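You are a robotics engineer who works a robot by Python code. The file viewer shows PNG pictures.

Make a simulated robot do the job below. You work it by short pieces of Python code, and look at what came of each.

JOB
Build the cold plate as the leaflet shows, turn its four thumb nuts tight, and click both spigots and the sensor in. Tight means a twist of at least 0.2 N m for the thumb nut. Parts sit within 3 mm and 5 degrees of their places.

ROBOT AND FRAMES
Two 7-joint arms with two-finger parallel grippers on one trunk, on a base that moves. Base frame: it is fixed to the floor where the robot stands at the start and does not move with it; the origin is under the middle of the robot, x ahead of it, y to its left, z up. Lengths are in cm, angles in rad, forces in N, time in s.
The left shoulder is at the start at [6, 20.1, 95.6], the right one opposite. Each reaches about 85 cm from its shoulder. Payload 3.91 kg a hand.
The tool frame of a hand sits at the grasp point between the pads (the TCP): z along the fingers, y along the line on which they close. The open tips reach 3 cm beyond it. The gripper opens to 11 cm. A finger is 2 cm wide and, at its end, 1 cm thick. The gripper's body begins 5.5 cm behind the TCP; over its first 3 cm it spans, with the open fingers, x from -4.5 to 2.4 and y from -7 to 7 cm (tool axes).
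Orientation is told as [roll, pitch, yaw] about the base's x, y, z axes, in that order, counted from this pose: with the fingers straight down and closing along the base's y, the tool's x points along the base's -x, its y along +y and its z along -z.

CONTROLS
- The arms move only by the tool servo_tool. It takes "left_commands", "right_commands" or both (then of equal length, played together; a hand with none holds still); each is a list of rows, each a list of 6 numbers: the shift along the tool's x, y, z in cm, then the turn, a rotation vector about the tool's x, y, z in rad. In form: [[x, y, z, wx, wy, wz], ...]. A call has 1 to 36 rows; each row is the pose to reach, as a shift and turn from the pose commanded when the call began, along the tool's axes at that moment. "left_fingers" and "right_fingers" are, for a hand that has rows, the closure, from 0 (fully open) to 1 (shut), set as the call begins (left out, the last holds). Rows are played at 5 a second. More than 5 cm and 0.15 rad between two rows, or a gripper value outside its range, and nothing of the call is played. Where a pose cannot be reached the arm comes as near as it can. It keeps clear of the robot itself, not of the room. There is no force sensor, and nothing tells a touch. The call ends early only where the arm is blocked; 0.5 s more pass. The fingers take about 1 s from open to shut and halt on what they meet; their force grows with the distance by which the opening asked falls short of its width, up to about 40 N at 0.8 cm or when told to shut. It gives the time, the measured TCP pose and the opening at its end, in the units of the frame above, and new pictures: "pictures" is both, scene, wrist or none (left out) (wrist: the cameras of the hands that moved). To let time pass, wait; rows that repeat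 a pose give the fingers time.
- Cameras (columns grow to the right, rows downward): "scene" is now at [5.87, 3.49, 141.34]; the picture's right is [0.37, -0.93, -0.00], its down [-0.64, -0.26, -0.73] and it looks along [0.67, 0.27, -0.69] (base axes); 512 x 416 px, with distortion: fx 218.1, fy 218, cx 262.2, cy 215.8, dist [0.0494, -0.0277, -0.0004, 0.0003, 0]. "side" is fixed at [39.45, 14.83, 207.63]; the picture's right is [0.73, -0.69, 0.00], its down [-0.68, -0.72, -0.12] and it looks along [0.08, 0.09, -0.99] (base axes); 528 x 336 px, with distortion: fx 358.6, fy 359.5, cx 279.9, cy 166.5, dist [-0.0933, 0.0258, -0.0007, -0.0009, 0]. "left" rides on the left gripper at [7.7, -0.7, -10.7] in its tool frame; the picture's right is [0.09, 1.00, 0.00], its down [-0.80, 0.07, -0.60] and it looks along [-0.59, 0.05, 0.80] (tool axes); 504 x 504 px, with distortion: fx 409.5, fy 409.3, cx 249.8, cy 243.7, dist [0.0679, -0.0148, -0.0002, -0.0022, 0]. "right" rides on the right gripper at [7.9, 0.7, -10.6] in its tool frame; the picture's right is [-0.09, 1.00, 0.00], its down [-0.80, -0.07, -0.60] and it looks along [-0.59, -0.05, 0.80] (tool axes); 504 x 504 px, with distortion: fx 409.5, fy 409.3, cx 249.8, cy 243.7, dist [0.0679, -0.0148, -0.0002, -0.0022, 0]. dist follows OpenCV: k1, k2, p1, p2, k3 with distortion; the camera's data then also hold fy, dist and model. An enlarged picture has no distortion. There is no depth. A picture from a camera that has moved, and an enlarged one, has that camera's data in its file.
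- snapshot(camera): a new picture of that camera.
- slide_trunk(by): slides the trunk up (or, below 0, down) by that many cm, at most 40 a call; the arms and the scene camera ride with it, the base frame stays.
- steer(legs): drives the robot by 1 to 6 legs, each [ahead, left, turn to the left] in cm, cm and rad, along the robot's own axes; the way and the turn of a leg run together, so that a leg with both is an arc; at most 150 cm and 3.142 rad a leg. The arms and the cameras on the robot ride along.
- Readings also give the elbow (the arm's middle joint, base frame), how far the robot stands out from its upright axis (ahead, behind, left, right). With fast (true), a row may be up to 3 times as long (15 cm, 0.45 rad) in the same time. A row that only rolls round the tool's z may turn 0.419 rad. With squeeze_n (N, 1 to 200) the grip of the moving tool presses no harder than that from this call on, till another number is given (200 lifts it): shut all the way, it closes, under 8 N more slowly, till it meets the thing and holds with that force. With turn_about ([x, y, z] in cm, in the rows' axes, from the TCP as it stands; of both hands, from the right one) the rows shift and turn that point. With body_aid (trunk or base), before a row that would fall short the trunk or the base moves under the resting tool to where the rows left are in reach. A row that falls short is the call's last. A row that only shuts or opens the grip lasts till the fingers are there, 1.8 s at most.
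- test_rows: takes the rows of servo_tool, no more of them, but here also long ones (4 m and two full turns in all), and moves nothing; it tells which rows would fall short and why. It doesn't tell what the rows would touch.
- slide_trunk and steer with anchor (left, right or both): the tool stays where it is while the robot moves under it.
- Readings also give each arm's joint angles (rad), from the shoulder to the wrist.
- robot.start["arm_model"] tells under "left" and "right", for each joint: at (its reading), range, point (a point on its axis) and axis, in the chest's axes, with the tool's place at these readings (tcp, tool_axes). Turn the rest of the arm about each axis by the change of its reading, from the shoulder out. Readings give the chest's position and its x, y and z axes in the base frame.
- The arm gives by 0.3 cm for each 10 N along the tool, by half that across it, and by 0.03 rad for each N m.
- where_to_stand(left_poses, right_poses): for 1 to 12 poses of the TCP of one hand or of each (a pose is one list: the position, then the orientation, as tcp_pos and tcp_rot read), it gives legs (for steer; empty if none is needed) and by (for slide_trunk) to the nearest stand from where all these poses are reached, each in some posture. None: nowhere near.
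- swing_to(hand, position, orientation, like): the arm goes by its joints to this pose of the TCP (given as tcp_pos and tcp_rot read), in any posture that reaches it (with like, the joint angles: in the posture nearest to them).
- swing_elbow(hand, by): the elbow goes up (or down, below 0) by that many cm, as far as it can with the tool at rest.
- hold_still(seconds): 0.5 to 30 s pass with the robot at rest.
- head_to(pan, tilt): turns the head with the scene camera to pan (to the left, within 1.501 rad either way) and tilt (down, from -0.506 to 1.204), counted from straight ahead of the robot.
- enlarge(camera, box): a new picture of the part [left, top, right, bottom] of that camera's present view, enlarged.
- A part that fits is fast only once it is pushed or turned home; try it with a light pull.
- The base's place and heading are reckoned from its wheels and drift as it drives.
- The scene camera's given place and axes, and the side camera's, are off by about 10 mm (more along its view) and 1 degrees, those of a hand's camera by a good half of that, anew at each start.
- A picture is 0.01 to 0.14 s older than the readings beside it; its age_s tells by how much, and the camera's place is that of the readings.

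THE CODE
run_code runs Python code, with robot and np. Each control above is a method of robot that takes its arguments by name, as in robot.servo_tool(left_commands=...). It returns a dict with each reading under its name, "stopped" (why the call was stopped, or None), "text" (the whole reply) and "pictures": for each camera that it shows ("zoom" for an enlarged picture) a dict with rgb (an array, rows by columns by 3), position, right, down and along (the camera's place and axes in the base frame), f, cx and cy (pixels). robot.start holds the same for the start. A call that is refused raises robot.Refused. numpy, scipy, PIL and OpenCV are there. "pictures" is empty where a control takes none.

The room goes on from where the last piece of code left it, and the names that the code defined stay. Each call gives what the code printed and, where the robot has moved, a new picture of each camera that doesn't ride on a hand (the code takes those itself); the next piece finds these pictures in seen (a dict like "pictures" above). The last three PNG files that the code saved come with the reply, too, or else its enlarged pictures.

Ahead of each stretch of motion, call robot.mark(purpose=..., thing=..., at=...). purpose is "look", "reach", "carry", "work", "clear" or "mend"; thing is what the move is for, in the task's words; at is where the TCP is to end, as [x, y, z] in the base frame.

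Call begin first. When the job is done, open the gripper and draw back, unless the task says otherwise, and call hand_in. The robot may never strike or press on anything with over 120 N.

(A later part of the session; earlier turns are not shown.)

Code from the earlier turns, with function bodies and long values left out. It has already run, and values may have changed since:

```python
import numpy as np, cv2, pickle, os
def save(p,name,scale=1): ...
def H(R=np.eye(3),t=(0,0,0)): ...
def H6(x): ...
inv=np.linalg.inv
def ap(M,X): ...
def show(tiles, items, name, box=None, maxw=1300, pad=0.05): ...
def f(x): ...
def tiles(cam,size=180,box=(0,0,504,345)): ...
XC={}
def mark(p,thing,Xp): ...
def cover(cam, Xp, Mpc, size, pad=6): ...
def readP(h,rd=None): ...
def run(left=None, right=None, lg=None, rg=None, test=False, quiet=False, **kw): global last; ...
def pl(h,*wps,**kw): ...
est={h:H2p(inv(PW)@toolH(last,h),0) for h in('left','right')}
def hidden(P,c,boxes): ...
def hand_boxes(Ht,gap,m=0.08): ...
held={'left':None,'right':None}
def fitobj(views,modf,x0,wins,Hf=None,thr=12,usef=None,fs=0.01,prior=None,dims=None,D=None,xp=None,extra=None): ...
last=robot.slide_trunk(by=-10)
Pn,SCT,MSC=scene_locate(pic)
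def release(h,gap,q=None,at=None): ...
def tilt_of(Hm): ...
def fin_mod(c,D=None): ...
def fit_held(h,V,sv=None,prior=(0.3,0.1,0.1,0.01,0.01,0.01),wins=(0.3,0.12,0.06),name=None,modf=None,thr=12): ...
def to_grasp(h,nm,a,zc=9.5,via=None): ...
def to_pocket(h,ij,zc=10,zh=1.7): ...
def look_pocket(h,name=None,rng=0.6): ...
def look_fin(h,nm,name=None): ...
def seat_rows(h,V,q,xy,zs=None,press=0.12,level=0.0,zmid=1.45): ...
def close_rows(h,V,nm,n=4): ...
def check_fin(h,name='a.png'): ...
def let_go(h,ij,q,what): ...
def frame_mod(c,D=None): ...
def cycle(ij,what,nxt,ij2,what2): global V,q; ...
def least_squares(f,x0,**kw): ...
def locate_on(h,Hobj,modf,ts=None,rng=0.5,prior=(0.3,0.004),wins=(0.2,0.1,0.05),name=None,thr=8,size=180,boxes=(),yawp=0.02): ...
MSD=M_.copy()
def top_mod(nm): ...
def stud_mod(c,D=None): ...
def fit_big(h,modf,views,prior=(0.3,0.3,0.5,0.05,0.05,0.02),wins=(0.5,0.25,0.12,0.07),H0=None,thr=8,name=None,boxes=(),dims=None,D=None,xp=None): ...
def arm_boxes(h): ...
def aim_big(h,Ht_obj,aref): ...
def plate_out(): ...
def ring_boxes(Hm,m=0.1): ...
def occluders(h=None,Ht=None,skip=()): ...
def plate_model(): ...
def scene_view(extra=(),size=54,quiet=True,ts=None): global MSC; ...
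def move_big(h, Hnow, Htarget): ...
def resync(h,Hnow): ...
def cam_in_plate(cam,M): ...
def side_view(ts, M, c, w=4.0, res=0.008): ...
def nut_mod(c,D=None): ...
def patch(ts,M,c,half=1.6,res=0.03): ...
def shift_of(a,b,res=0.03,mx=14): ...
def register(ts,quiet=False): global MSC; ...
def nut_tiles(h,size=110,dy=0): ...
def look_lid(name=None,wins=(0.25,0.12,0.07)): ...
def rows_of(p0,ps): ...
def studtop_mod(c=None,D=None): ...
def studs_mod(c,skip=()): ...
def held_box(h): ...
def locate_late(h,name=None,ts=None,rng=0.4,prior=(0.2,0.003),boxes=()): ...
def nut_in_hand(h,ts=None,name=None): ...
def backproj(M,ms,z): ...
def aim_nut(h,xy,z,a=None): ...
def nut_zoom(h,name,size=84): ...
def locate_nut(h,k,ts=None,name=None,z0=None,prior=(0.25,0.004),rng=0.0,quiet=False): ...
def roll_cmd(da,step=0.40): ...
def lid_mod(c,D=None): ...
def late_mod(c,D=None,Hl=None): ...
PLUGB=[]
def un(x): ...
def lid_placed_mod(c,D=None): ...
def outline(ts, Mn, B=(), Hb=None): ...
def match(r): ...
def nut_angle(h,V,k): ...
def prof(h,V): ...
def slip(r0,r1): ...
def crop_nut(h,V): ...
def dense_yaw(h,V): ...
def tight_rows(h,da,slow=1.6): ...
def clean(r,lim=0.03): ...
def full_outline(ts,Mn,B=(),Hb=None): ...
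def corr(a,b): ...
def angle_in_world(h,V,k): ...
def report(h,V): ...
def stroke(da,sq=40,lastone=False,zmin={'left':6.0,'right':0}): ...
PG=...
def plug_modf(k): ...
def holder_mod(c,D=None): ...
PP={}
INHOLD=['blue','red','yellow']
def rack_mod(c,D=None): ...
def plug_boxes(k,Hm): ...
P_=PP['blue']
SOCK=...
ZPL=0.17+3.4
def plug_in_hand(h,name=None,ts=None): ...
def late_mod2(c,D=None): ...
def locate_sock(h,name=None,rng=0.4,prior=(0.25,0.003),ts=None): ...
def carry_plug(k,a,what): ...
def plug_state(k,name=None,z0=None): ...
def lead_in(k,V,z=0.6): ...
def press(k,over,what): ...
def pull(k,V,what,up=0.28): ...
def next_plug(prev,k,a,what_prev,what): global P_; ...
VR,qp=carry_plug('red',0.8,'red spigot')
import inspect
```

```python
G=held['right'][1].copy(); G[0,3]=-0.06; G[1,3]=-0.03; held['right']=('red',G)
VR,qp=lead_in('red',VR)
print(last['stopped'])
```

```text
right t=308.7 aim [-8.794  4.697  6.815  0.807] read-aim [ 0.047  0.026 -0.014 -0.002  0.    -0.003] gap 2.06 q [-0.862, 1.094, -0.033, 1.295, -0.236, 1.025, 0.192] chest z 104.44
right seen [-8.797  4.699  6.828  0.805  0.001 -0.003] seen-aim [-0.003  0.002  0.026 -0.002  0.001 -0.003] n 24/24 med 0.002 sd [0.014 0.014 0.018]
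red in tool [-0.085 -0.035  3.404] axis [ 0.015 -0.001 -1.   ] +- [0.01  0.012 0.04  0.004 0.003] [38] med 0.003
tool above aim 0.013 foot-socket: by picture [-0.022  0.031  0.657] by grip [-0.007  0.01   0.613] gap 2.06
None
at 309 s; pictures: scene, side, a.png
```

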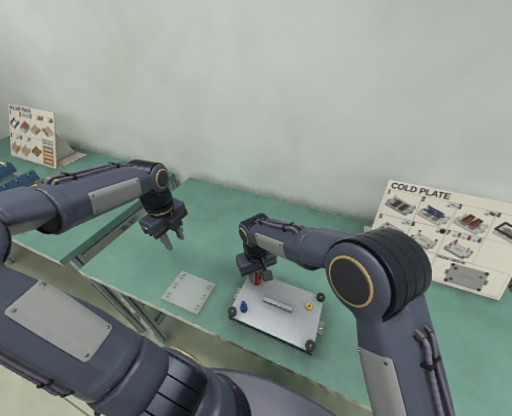

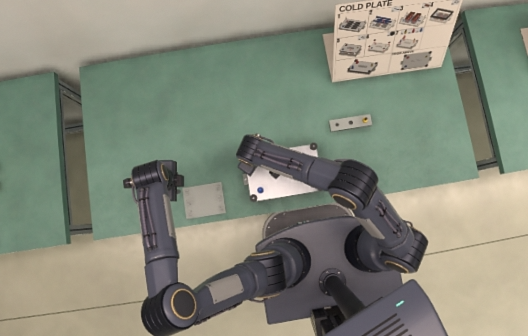

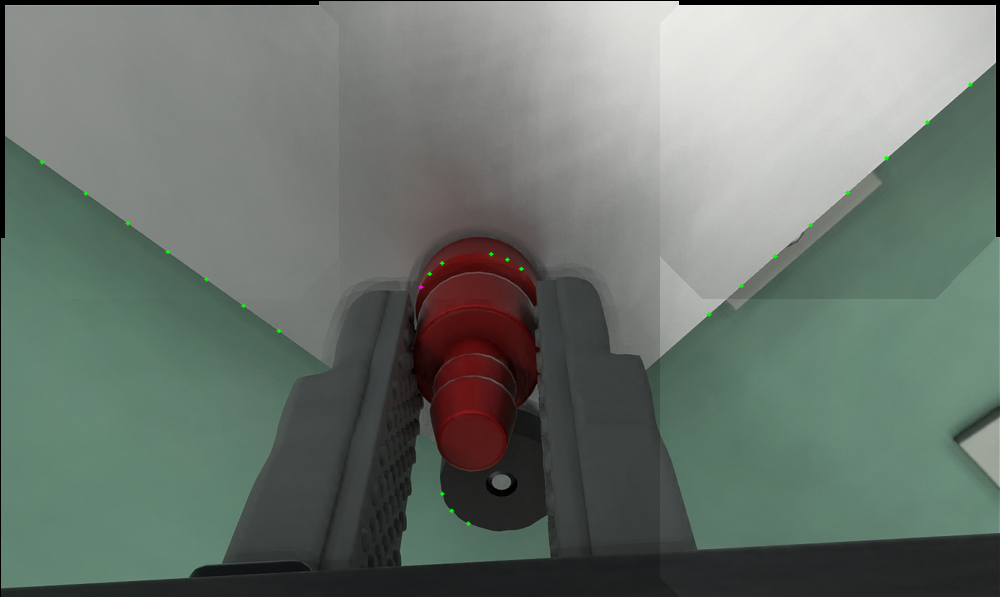

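```python
VR,qp=press('red',0.6,'red spigot')
print(last['stopped'])
```

```text
right t=309.8 aim [-8.794  4.697  5.615  0.807] read-aim [ 0.016  0.053  0.586 -0.002  0.002 -0.003] gap 2.06 q [-0.862, 1.112, -0.037, 1.293, -0.237, 1.011, 0.194] chest z 104.47
right seen [-8.823  4.733  6.108  0.807  0.001 -0.001] seen-aim [-0.029  0.036 -0.094 -0.001  0.001 -0.001] n 16/18 med 0.001 sd [0.023 0.014 0.028]
red in tool [0.196 0.011 3.052] axis [ 0.01  -0.006 -1.   ] +- [0.016 0.013 0.045 0.004 0.003] [35] med 0.007
tool above aim 0.493 foot-socket: by picture [ 0.127 -0.167  0.288] by grip [-0.03   0.04  -0.107] gap 2.06
None
at 310 s; pictures: scene, side, a.png
```

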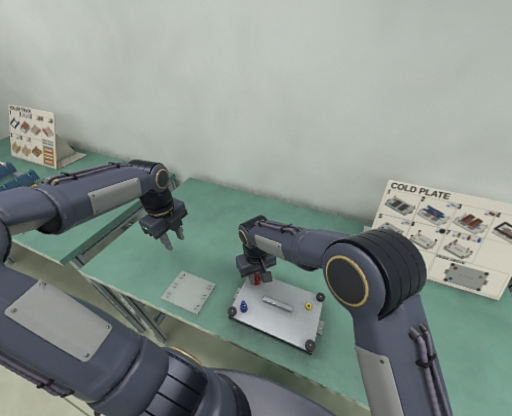

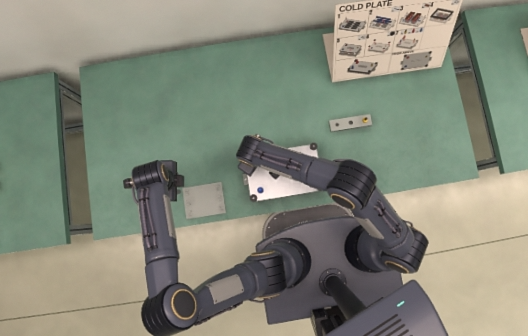

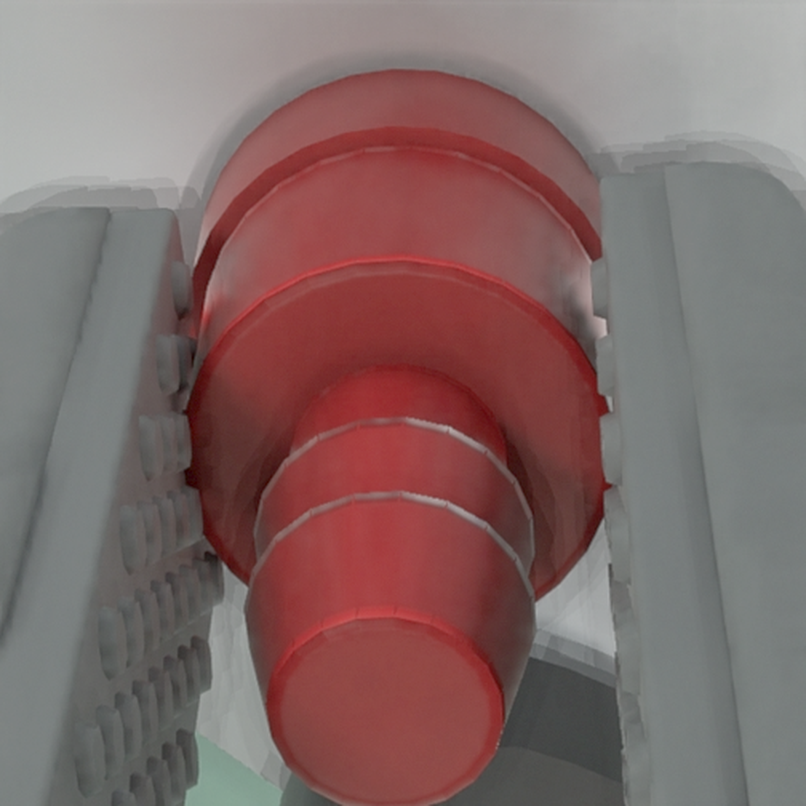

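```python
V2=pull('red',VR,'red spigot')
print(last['stopped'])
```

```text
right t=310.7 aim [-8.794  4.697  6.388  0.807] read-aim [ 0.01   0.062 -0.186 -0.002  0.002 -0.001] gap 2.06 q [-0.862, 1.108, -0.035, 1.295, -0.237, 1.012, 0.194] chest z 104.42
right seen [-8.826  4.735  6.106  0.806  0.001 -0.001] seen-aim [-0.032  0.038 -0.095 -0.001  0.001 -0.001] n 16/18 med 0.001 sd [0.022 0.014 0.028]
red in tool [0.093 0.045 3.278] axis [-0.009 -0.02  -1.   ] +- [0.016 0.013 0.046 0.005 0.004] [37] med 0.012
tool above aim -0.282 foot-socket: by picture [ 0.027 -0.119  0.06 ] by grip [-0.032  0.041 -0.109] gap 2.06
tool rose by -0.002 of 0.28
None
at 311 s; pictures: scene, side, a.png
```

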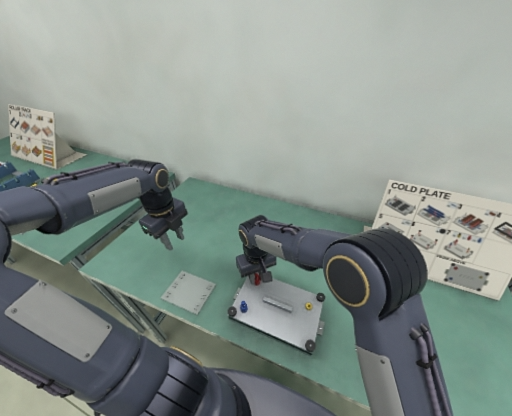

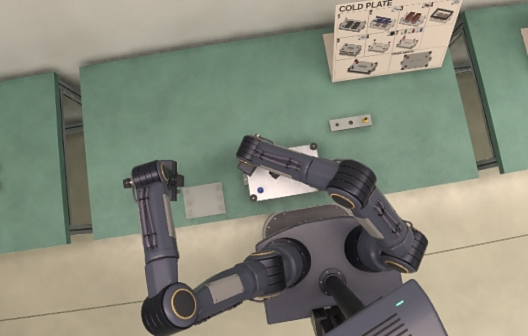

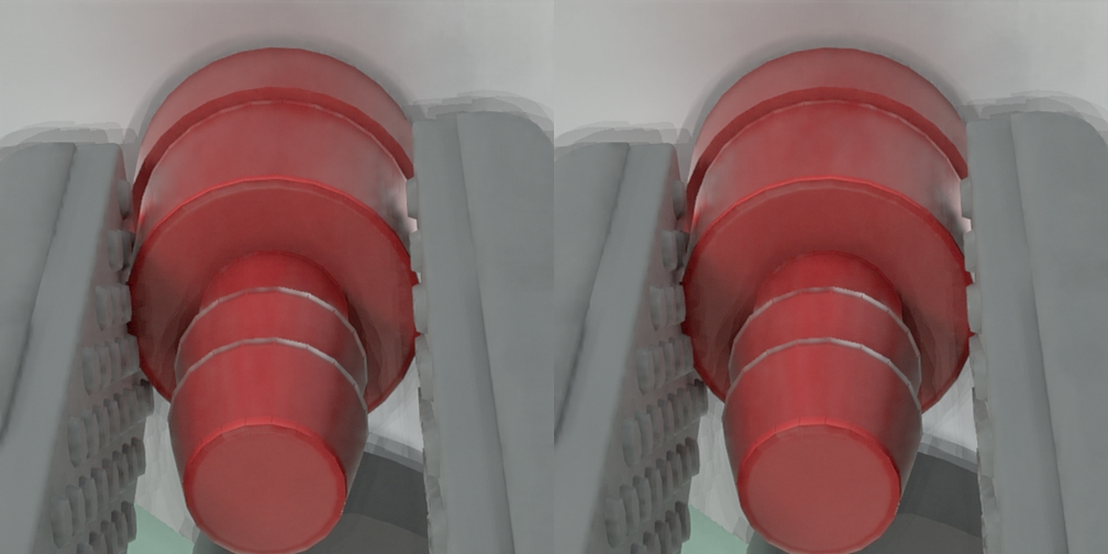

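```python
next_plug('red','yellow',0.3,'red spigot','sensor')
print(last['stopped'], last['right_finger_gap'])
```

```text
test: every row is in reach
right t=315.2 aim [31.533 13.999  8.5    0.3  ] read-aim [ 0.14  -0.029 -0.189  0.001  0.003  0.004] gap 3.52 q [-0.22, 0.62, -0.271, 1.656, -0.25, 0.899, -0.141] chest z 104.48
right seen [31.655 13.868  8.558  0.301 -0.001  0.006] seen-aim [ 0.122 -0.131  0.058  0.001 -0.004  0.002] n 101/115 med 0.005 sd [0.016 0.014 0.025]
right t=316.5 aim [31.533 13.999  3.57   0.3  ] read-aim [-0.034 -0.112 -0.269 -0.007 -0.001 -0.003] gap 3.52 q [-0.182, 0.717, -0.271, 1.682, -0.25, 0.761, -0.133] chest z 104.48
right seen [31.507 13.98   3.52   0.292  0.001  0.   ] seen-aim [-0.026 -0.019 -0.05  -0.008  0.001  0.   ] n 79/94 med 0.005 sd [0.011 0.006 0.021]
right t=317.2 aim [31.533 13.999  3.57   0.3  ] read-aim [-0.026  0.087 -0.099 -0.     0.002 -0.003] gap 1.46 q [-0.18, 0.717, -0.269, 1.677, -0.251, 0.768, -0.141] chest z 104.48
right seen [31.487 14.104  3.58   0.301  0.    -0.002] seen-aim [-0.046  0.105  0.01   0.001  0.    -0.002] n 60/72 med 0.003 sd [0.008 0.007 0.017]
in tool [ 0.122 -0.012  3.41 ]
yellow in tool [ 0.214 -0.023  3.046] axis [ 0.049  0.008 -0.999] +- [0.009 0.026 0.066 0.007 0.004] [32] med 0.007
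None 1.46
at 317 s; pictures: scene, side, c.png
```

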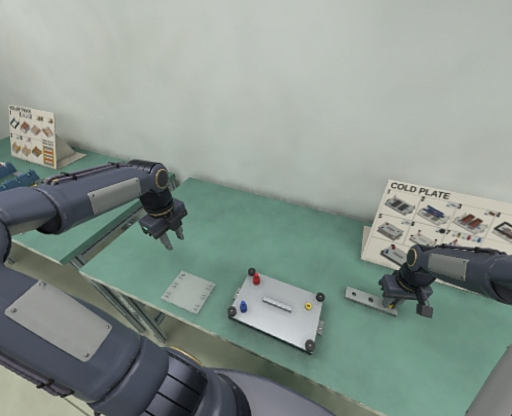

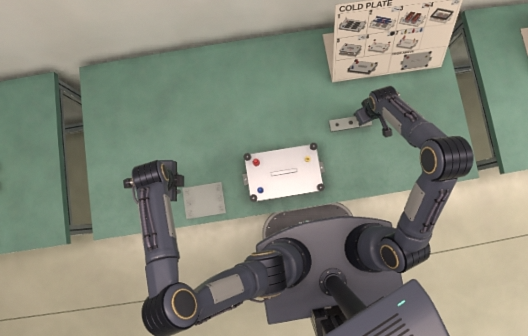

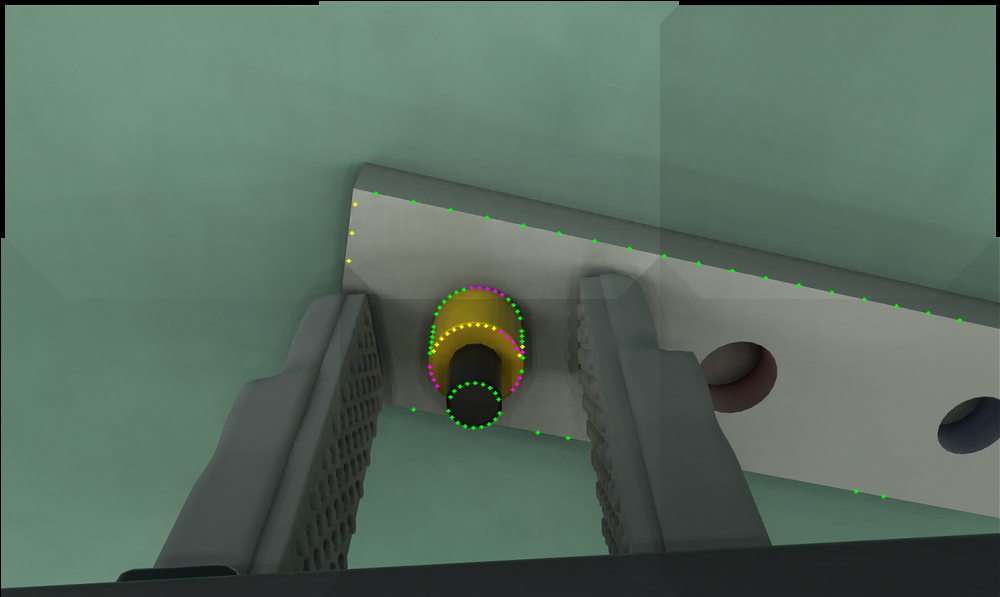

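```python
p=nut_zoom('right',None,120); save((255*(p['rgb']/255.)**0.6).astype(np.uint8),'a.png',1.6)
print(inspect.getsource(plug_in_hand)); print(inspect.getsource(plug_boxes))
for n in ['PROF','PLUG','PL']:
    if n in globals(): print(n, globals()[n])
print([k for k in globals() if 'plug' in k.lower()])
```

```text
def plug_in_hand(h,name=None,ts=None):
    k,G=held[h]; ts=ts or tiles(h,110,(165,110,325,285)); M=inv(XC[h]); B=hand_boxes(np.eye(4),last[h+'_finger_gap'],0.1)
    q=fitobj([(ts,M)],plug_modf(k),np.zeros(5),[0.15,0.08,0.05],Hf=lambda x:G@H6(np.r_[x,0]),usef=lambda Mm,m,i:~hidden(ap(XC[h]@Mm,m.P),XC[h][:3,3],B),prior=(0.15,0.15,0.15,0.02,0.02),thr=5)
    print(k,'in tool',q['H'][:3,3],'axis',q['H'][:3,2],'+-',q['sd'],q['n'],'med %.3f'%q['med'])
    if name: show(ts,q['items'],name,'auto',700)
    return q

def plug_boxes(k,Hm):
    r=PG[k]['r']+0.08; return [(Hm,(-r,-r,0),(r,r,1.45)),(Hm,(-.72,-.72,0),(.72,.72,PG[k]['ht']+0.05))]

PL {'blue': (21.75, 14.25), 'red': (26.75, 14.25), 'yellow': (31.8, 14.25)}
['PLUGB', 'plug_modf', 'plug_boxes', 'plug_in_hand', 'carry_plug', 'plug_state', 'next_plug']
at 317 s; pictures: a.png
```

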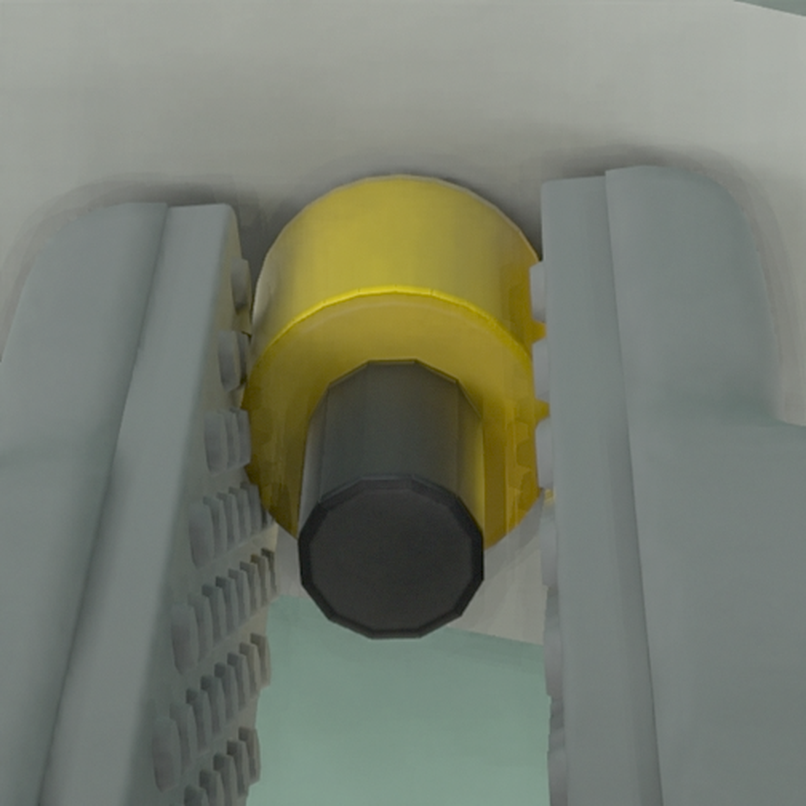

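```python
print(PG); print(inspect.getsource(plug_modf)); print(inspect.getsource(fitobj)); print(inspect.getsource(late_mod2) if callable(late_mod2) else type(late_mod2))
q=plug_in_hand('right','a.png')
```

```text
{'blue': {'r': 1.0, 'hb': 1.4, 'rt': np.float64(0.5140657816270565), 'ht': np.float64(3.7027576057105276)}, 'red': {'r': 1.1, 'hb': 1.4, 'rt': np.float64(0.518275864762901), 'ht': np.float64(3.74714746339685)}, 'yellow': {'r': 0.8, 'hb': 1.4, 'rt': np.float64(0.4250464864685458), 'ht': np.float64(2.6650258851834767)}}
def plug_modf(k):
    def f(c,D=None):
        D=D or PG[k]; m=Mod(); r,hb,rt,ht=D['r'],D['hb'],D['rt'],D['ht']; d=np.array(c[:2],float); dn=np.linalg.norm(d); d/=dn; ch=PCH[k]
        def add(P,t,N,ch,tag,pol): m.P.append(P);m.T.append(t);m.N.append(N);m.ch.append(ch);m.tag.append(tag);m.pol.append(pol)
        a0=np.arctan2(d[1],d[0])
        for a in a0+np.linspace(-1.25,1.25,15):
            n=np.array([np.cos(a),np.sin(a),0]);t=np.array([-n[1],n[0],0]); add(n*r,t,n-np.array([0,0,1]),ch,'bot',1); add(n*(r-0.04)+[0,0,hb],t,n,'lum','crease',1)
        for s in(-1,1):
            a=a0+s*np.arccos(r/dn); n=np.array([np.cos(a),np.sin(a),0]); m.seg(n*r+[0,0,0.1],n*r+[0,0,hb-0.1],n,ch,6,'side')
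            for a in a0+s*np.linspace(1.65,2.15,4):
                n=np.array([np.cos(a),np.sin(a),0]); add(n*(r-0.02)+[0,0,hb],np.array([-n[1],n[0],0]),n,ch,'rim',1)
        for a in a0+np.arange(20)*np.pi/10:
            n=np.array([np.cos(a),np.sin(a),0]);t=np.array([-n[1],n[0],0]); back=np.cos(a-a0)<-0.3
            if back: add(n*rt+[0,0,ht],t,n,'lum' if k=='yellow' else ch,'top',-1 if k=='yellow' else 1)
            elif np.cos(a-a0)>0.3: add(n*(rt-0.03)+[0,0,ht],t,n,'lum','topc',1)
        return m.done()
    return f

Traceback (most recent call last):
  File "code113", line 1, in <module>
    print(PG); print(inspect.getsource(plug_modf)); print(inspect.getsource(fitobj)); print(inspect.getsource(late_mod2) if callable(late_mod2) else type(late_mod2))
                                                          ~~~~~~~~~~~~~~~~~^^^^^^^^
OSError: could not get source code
at 317 s; pictures: none, as the robot has not moved
```

```python
h='right'; k,G=held[h]; ts=tiles(h,110,(165,110,325,285)); M=inv(XC[h]); B=hand_boxes(np.eye(4),last[h+'_finger_gap'],0.1)
PG0=dict(PG['yellow'])
for hb in (1.15,1.2,1.25,1.3,1.4):
  for ht in (2.6,2.7,2.8):
    PG['yellow']=dict(PG0,hb=hb,ht=ht)
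    q=fitobj([(ts,M)],plug_modf(k),np.zeros(5),[0.15,0.08,0.05],Hf=lambda x:G@H6(np.r_[x,0]),usef=lambda Mm,m,i:~hidden(ap(XC[h]@Mm,m.P),XC[h][:3,3],B),prior=(0.15,0.15,0.01,0.002,0.002),thr=5)
    print(hb,ht,q['H'][:3,3],q['H'][:3,2],q['n'],'med %.4f'%q['med'])
PG['yellow']=dict(PG0)
```

```text
1.15 2.6 [ 0.066 -0.037  3.408] [-0.004 -0.    -1.   ] [34] med 0.0065
1.15 2.7 [ 0.07  -0.042  3.411] [-0.002 -0.    -1.   ] [33] med 0.0174
1.15 2.8 [ 0.066 -0.038  3.408] [-0.004 -0.    -1.   ] [25] med 0.0128
1.2 2.6 [ 0.07  -0.042  3.407] [-0.004  0.    -1.   ] [34] med 0.0035
1.2 2.7 [ 0.07  -0.045  3.412] [-0.002  0.    -1.   ] [34] med 0.0062
1.2 2.8 [ 0.07  -0.045  3.408] [-0.003  0.    -1.   ] [25] med 0.0051
1.25 2.6 [ 0.078 -0.041  3.405] [-0.003  0.    -1.   ] [33] med 0.0075
1.25 2.7 [ 0.08  -0.04   3.415] [ 0.  0. -1.] [34] med 0.0066
1.25 2.8 [ 0.08  -0.04   3.411] [-0.001  0.    -1.   ] [26] med 0.0067
1.3 2.6 [ 0.075 -0.04   3.405] [-0.003  0.    -1.   ] [34] med 0.0076
1.3 2.7 [ 0.102 -0.034  3.414] [-0.  0. -1.] [33] med 0.0125
1.3 2.8 [ 0.102 -0.038  3.412] [-0.001 -0.    -1.   ] [27] med 0.0159
1.4 2.6 [ 0.073 -0.039  3.406] [-0.003  0.    -1.   ] [27] med 0.0054
1.4 2.7 [ 0.132 -0.022  3.407] [-0.002 -0.001 -1.   ] [29] med 0.0182
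1.4 2.8 [ 0.158 -0.029  3.413] [-0.002  0.    -1.   ] [24] med 0.0062
at 317 s; pictures: 1577_zoom.png, 1578_zoom.png, 1579_zoom.png
```

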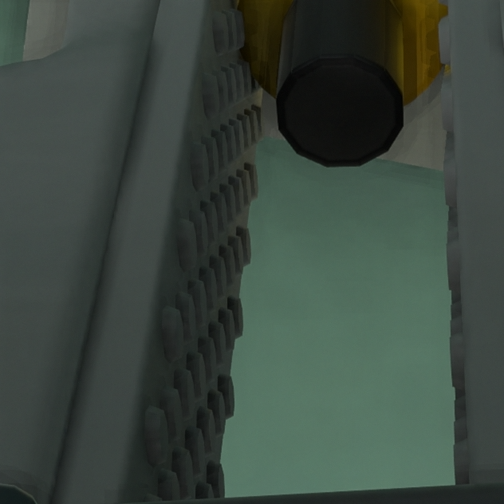

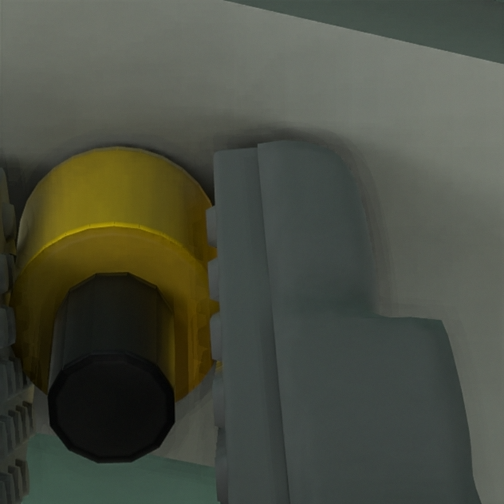

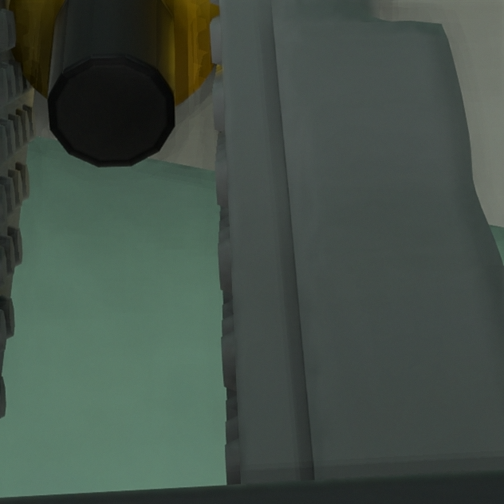

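```python
PG['yellow']=dict(PG0,hb=1.2,ht=2.63)
G=held['right'][1].copy(); G[:3,3]=[0.07,-0.04,3.41]; held['right']=('yellow',G)
VR,qp=carry_plug('yellow',0.3,'sensor')
print(last['stopped'], last['right_finger_gap'])
```

```text
test: every row is in reach
right t=320.6 aim [8.704 3.205 9.377 0.3  ] read-aim [ 0.052 -0.135 -0.166 -0.     0.002 -0.003] gap 1.45 q [-0.764, 0.693, -0.195, 1.831, -0.222, 0.836, 0.469] chest z 104.55
right seen [ 8.661  2.978  9.317  0.302  0.002 -0.003] seen-aim [-0.043 -0.227 -0.06   0.002 -0.    -0.   ] n 24/24 med 0.001 sd [0.018 0.016 0.024]
yellow in tool [ 0.034 -0.049  3.458] axis [ 0.004  0.004 -1.   ] +- [0.009 0.02  0.051 0.005 0.004] [38] med 0.005
plug foot at [8.72  2.972 5.86 ] socket [8.763 3.15  2.767] axis [-0.004 -0.009  1.   ]
None 1.45
at 321 s; pictures: scene, side, a.png, b.png
```

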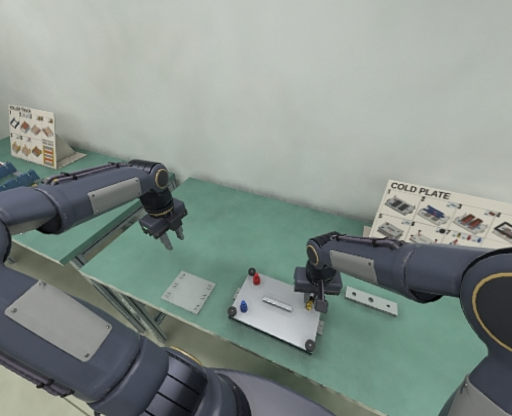

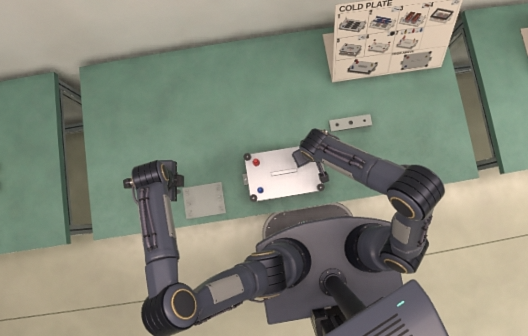

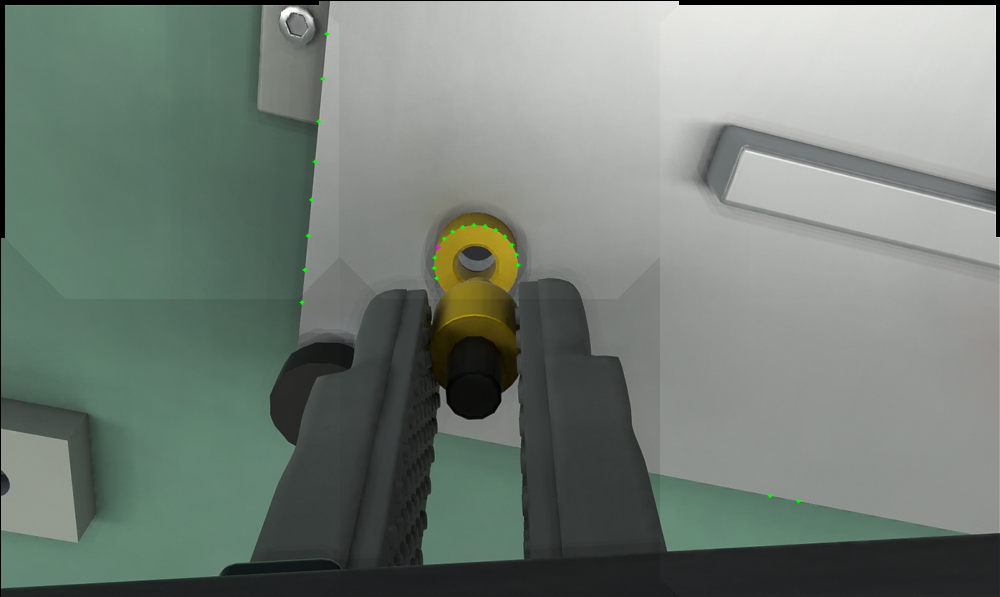

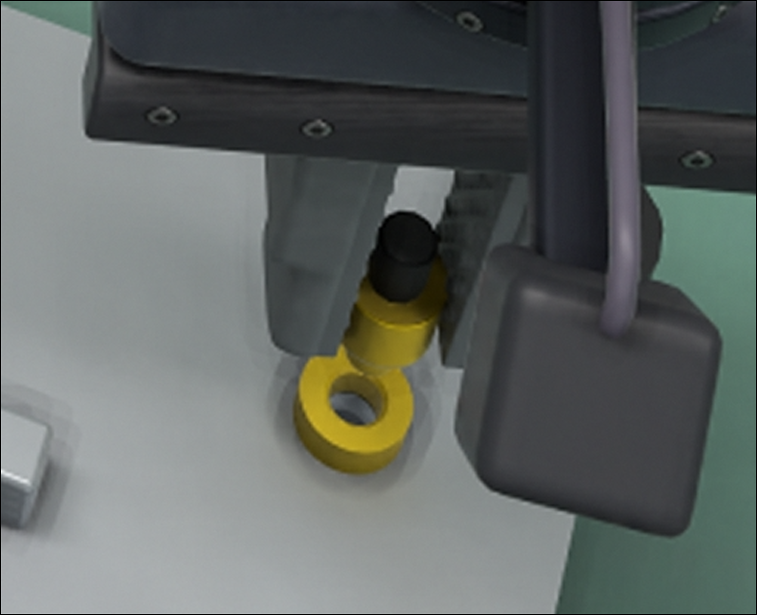

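```python
G=held['right'][1].copy(); G[:3,3]=[0.065,-0.042,3.42]; held['right']=('yellow',G)
VR,qp=lead_in('yellow',VR)
print(last['stopped'])
```

```text
right t=322.6 aim [8.704 3.199 6.787 0.302] read-aim [-0.059  0.049  0.054 -0.002  0.    -0.003] gap 1.45 q [-0.742, 0.747, -0.199, 1.843, -0.227, 0.766, 0.464] chest z 104.55
right seen [ 8.738  3.251  6.842  0.301 -0.    -0.001] seen-aim [ 0.034  0.052  0.001 -0.    -0.    -0.001] n 14/14 med 0.001 sd [0.012 0.017 0.036]
yellow in tool [ 0.031 -0.046  3.468] axis [ 0.002  0.003 -1.   ] +- [0.008 0.02  0.052 0.005 0.004] [36] med 0.005
tool above aim 0.055 foot-socket: by picture [0.026 0.09  0.607] by grip [0.032 0.056 0.655] gap 1.45
None
at 323 s; pictures: scene, side, a.png
```

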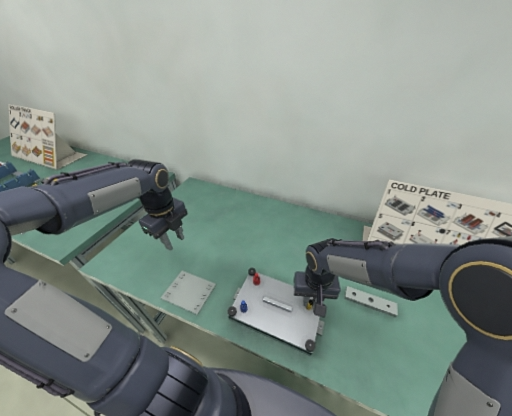

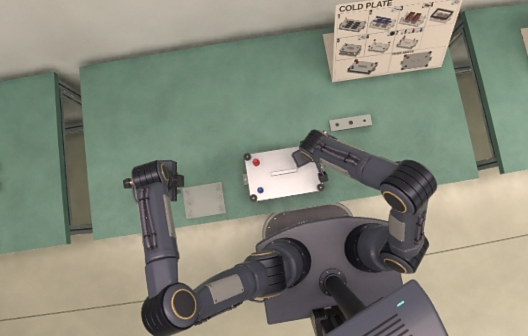

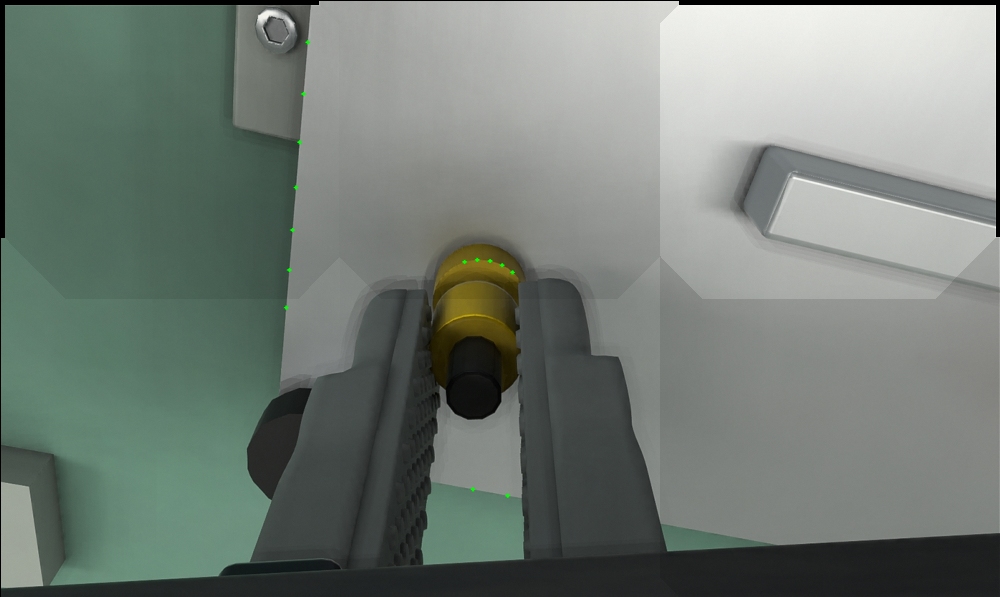

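```python
VR,qp=press('yellow',0.6,'sensor')
print(last['stopped'])
```

```text
right t=324.0 aim [8.704 3.199 5.587 0.302] read-aim [-0.11   0.087  0.444 -0.    -0.004 -0.004] gap 1.45 q [-0.733, 0.763, -0.195, 1.845, -0.227, 0.745, 0.461] chest z 104.52
right seen [ 8.713  3.152  6.013  0.303 -0.     0.   ] seen-aim [ 0.009 -0.047 -0.018  0.001 -0.     0.   ] n 8/11 med 0.001 sd [0.08  0.068 0.227]
yellow in tool [ 0.035 -0.056  3.461] axis [ 0.003  0.007 -1.   ] +- [0.009 0.02  0.051 0.005 0.004] [37] med 0.004
tool above aim 0.426 foot-socket: by picture [ 0.014 -0.014 -0.216] by grip [ 0.009 -0.047 -0.174] gap 1.45
None
at 324 s; pictures: scene, side, a.png
```

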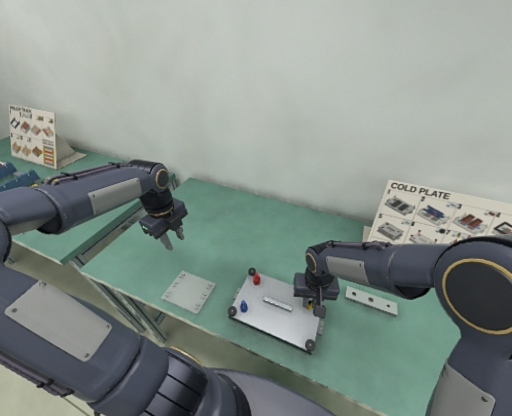

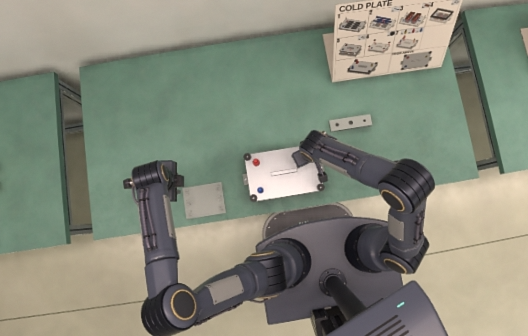

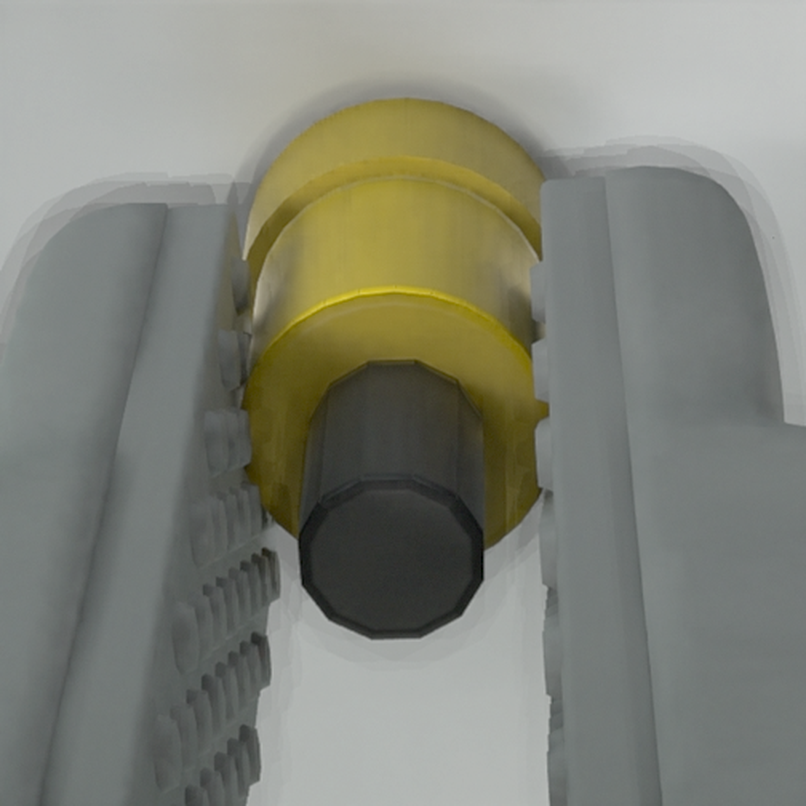

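```python
VR['p'][2]=6.07
pa=robot.snapshot(camera='right')['pictures']['right']['rgb'].astype(float)
V2=pull('yellow',VR,'sensor')
pb=robot.snapshot(camera='right')['pictures']['right']['rgb'].astype(float)
import cv2
ga=cv2.GaussianBlur(pa.mean(2),(0,0),1.0).astype(np.float32); gb=cv2.GaussianBlur(pb.mean(2),(0,0),1.0).astype(np.float32)
for nm,(x0,y0,x1,y1) in dict(screw=(100,20,170,100),handle=(350,70,440,150)).items():
    w=np.eye(2,3,dtype=np.float32)
    try:
        cc,w=cv2.findTransformECC(ga[y0:y1,x0:x1],gb[y0:y1,x0:x1],w,cv2.MOTION_TRANSLATION)
        print(nm,'shift px',w[:,2],cc)
    except Exception as e: print(nm,e)
print(last['stopped'])
```

```text
right t=324.9 aim [8.704 3.199 6.35  0.302] read-aim [-0.115  0.095 -0.309 -0.    -0.006 -0.002] gap 1.45 q [-0.733, 0.759, -0.195, 1.847, -0.225, 0.745, 0.461] chest z 104.4
right seen [ 8.688  3.246  6.151  0.303 -0.    -0.   ] seen-aim [-0.016  0.047  0.11   0.001 -0.    -0.   ] n 10/11 med 0.000 sd [0.021 0.023 0.053]
yellow in tool [ 0.034 -0.054  3.467] axis [ 0.001  0.007 -1.   ] +- [0.009 0.02  0.051 0.005 0.004] [37] med 0.005
tool above aim -0.199 foot-socket: by picture [-0.014  0.081 -0.083] by grip [-0.016  0.048 -0.036] gap 1.45
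tool rose by 0.081 of 0.28
screw shift px [-0.047  0.183] 0.9967190245894733
handle shift px [-0.077 -0.095] 0.9950576207141404
None
at 325 s; pictures: scene, side, a.png
```

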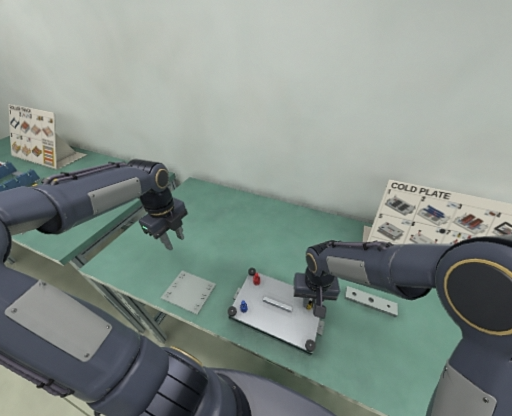

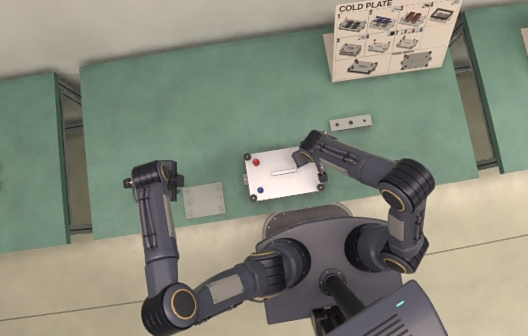

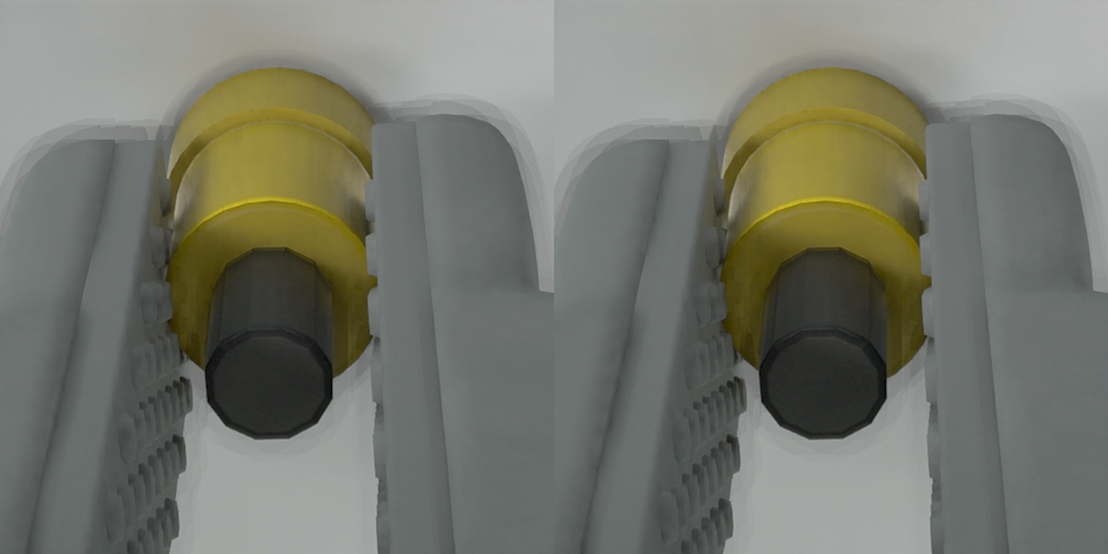

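```python
e=est['right']
goal=[30,-2,19,e[3]]
pr=pl('right',([e[0],e[1],13,e[3]],12,3),(goal,20))
t=run(right=pr,test=True); print(t['text'][:200])
assert 'every row' in t['text']
mark('clear','sensor',goal[:3]); release('right',3.6); PLUGB.extend(plug_boxes('yellow',H(t=SOCK['yellow'])))
print('gap',last['right_finger_gap'],held['right'])
assert last['right_finger_gap']>3.0
est['right'][4:]=readP('right')[4:]; e=est['right']
run(right=pl('right',([e[0],e[1],13,e[3]],12,3),(goal,20)))
print(last['stopped'])
ts=cover('scene',[np.array([-16,-10,-1.]),np.array([16,10,7.]),np.array([-16,10,7.]),np.array([16,-10,-1.])],MSC,60); show(ts,[],'a.png',maxw=1200)
ts=cover('side',[np.array([-16,-10,-1.]),np.array([16,10,7.]),np.array([-16,10,7.]),np.array([16,-10,-1.])],MSD,60); show(ts,[],'b.png',maxw=1000)
```

```text
test: every row is in reach
every row is in reach
gap 3.65 None
right t=328.6 aim [30.    -2.    19.     0.302] read-aim [ 0.168  0.065 -0.149  0.002  0.     0.002] gap 3.65 q [-0.539, 0.054, -0.332, 2.075, -0.363, 1.119, 0.087] chest z 104.43
None
at 329 s; pictures: scene, side, a.png, b.png
```

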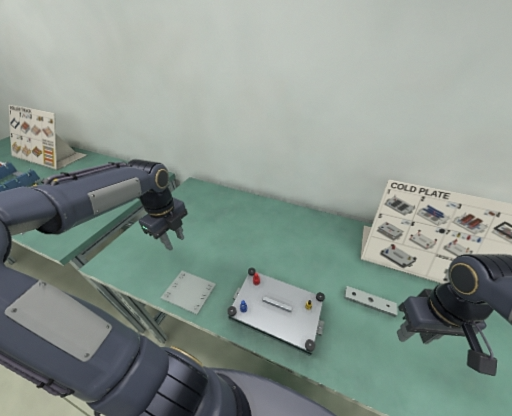

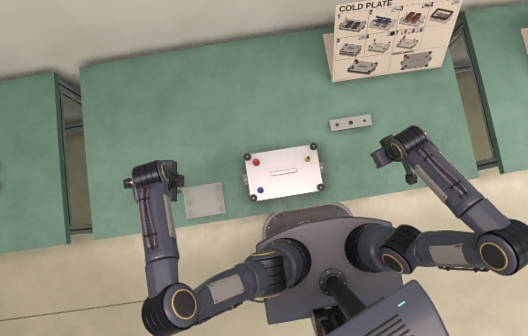

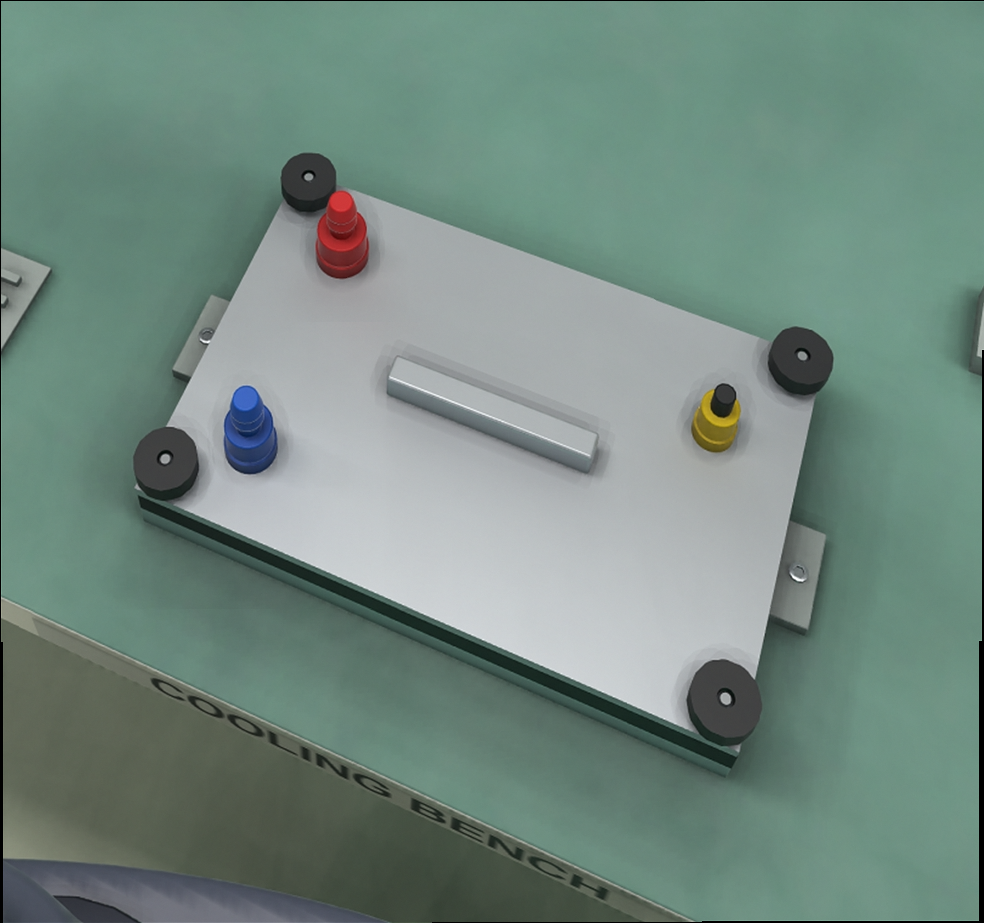

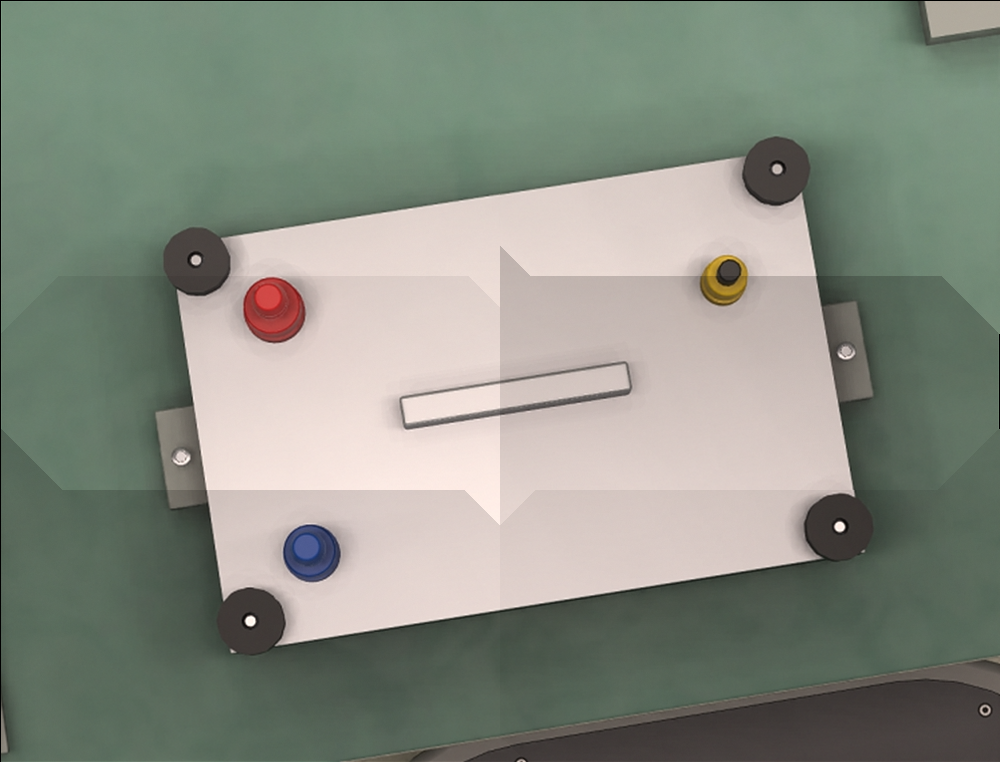

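```python
from PIL import Image
a=robot.enlarge(camera='side',box=[325,0,465,90])['pictures']['zoom']['rgb']
Image.fromarray(a).resize((a.shape[1]*2,a.shape[0]*2),Image.LANCZOS).save('a.png')
b=robot.enlarge(camera='scene',box=[355,170,512,290])['pictures']['zoom']['rgb']
Image.fromarray(b).resize((b.shape[1]*2,b.shape[0]*2),Image.LANCZOS).save('b.png')
c=robot.enlarge(camera='side',box=[70,20,480,250])['pictures']['zoom']['rgb']
Image.fromarray(c).resize((c.shape[1]*2,c.shape[0]*2),Image.LANCZOS).save('c.png')
```

```text
at 329 s; pictures: a.png, b.png, c.png
```

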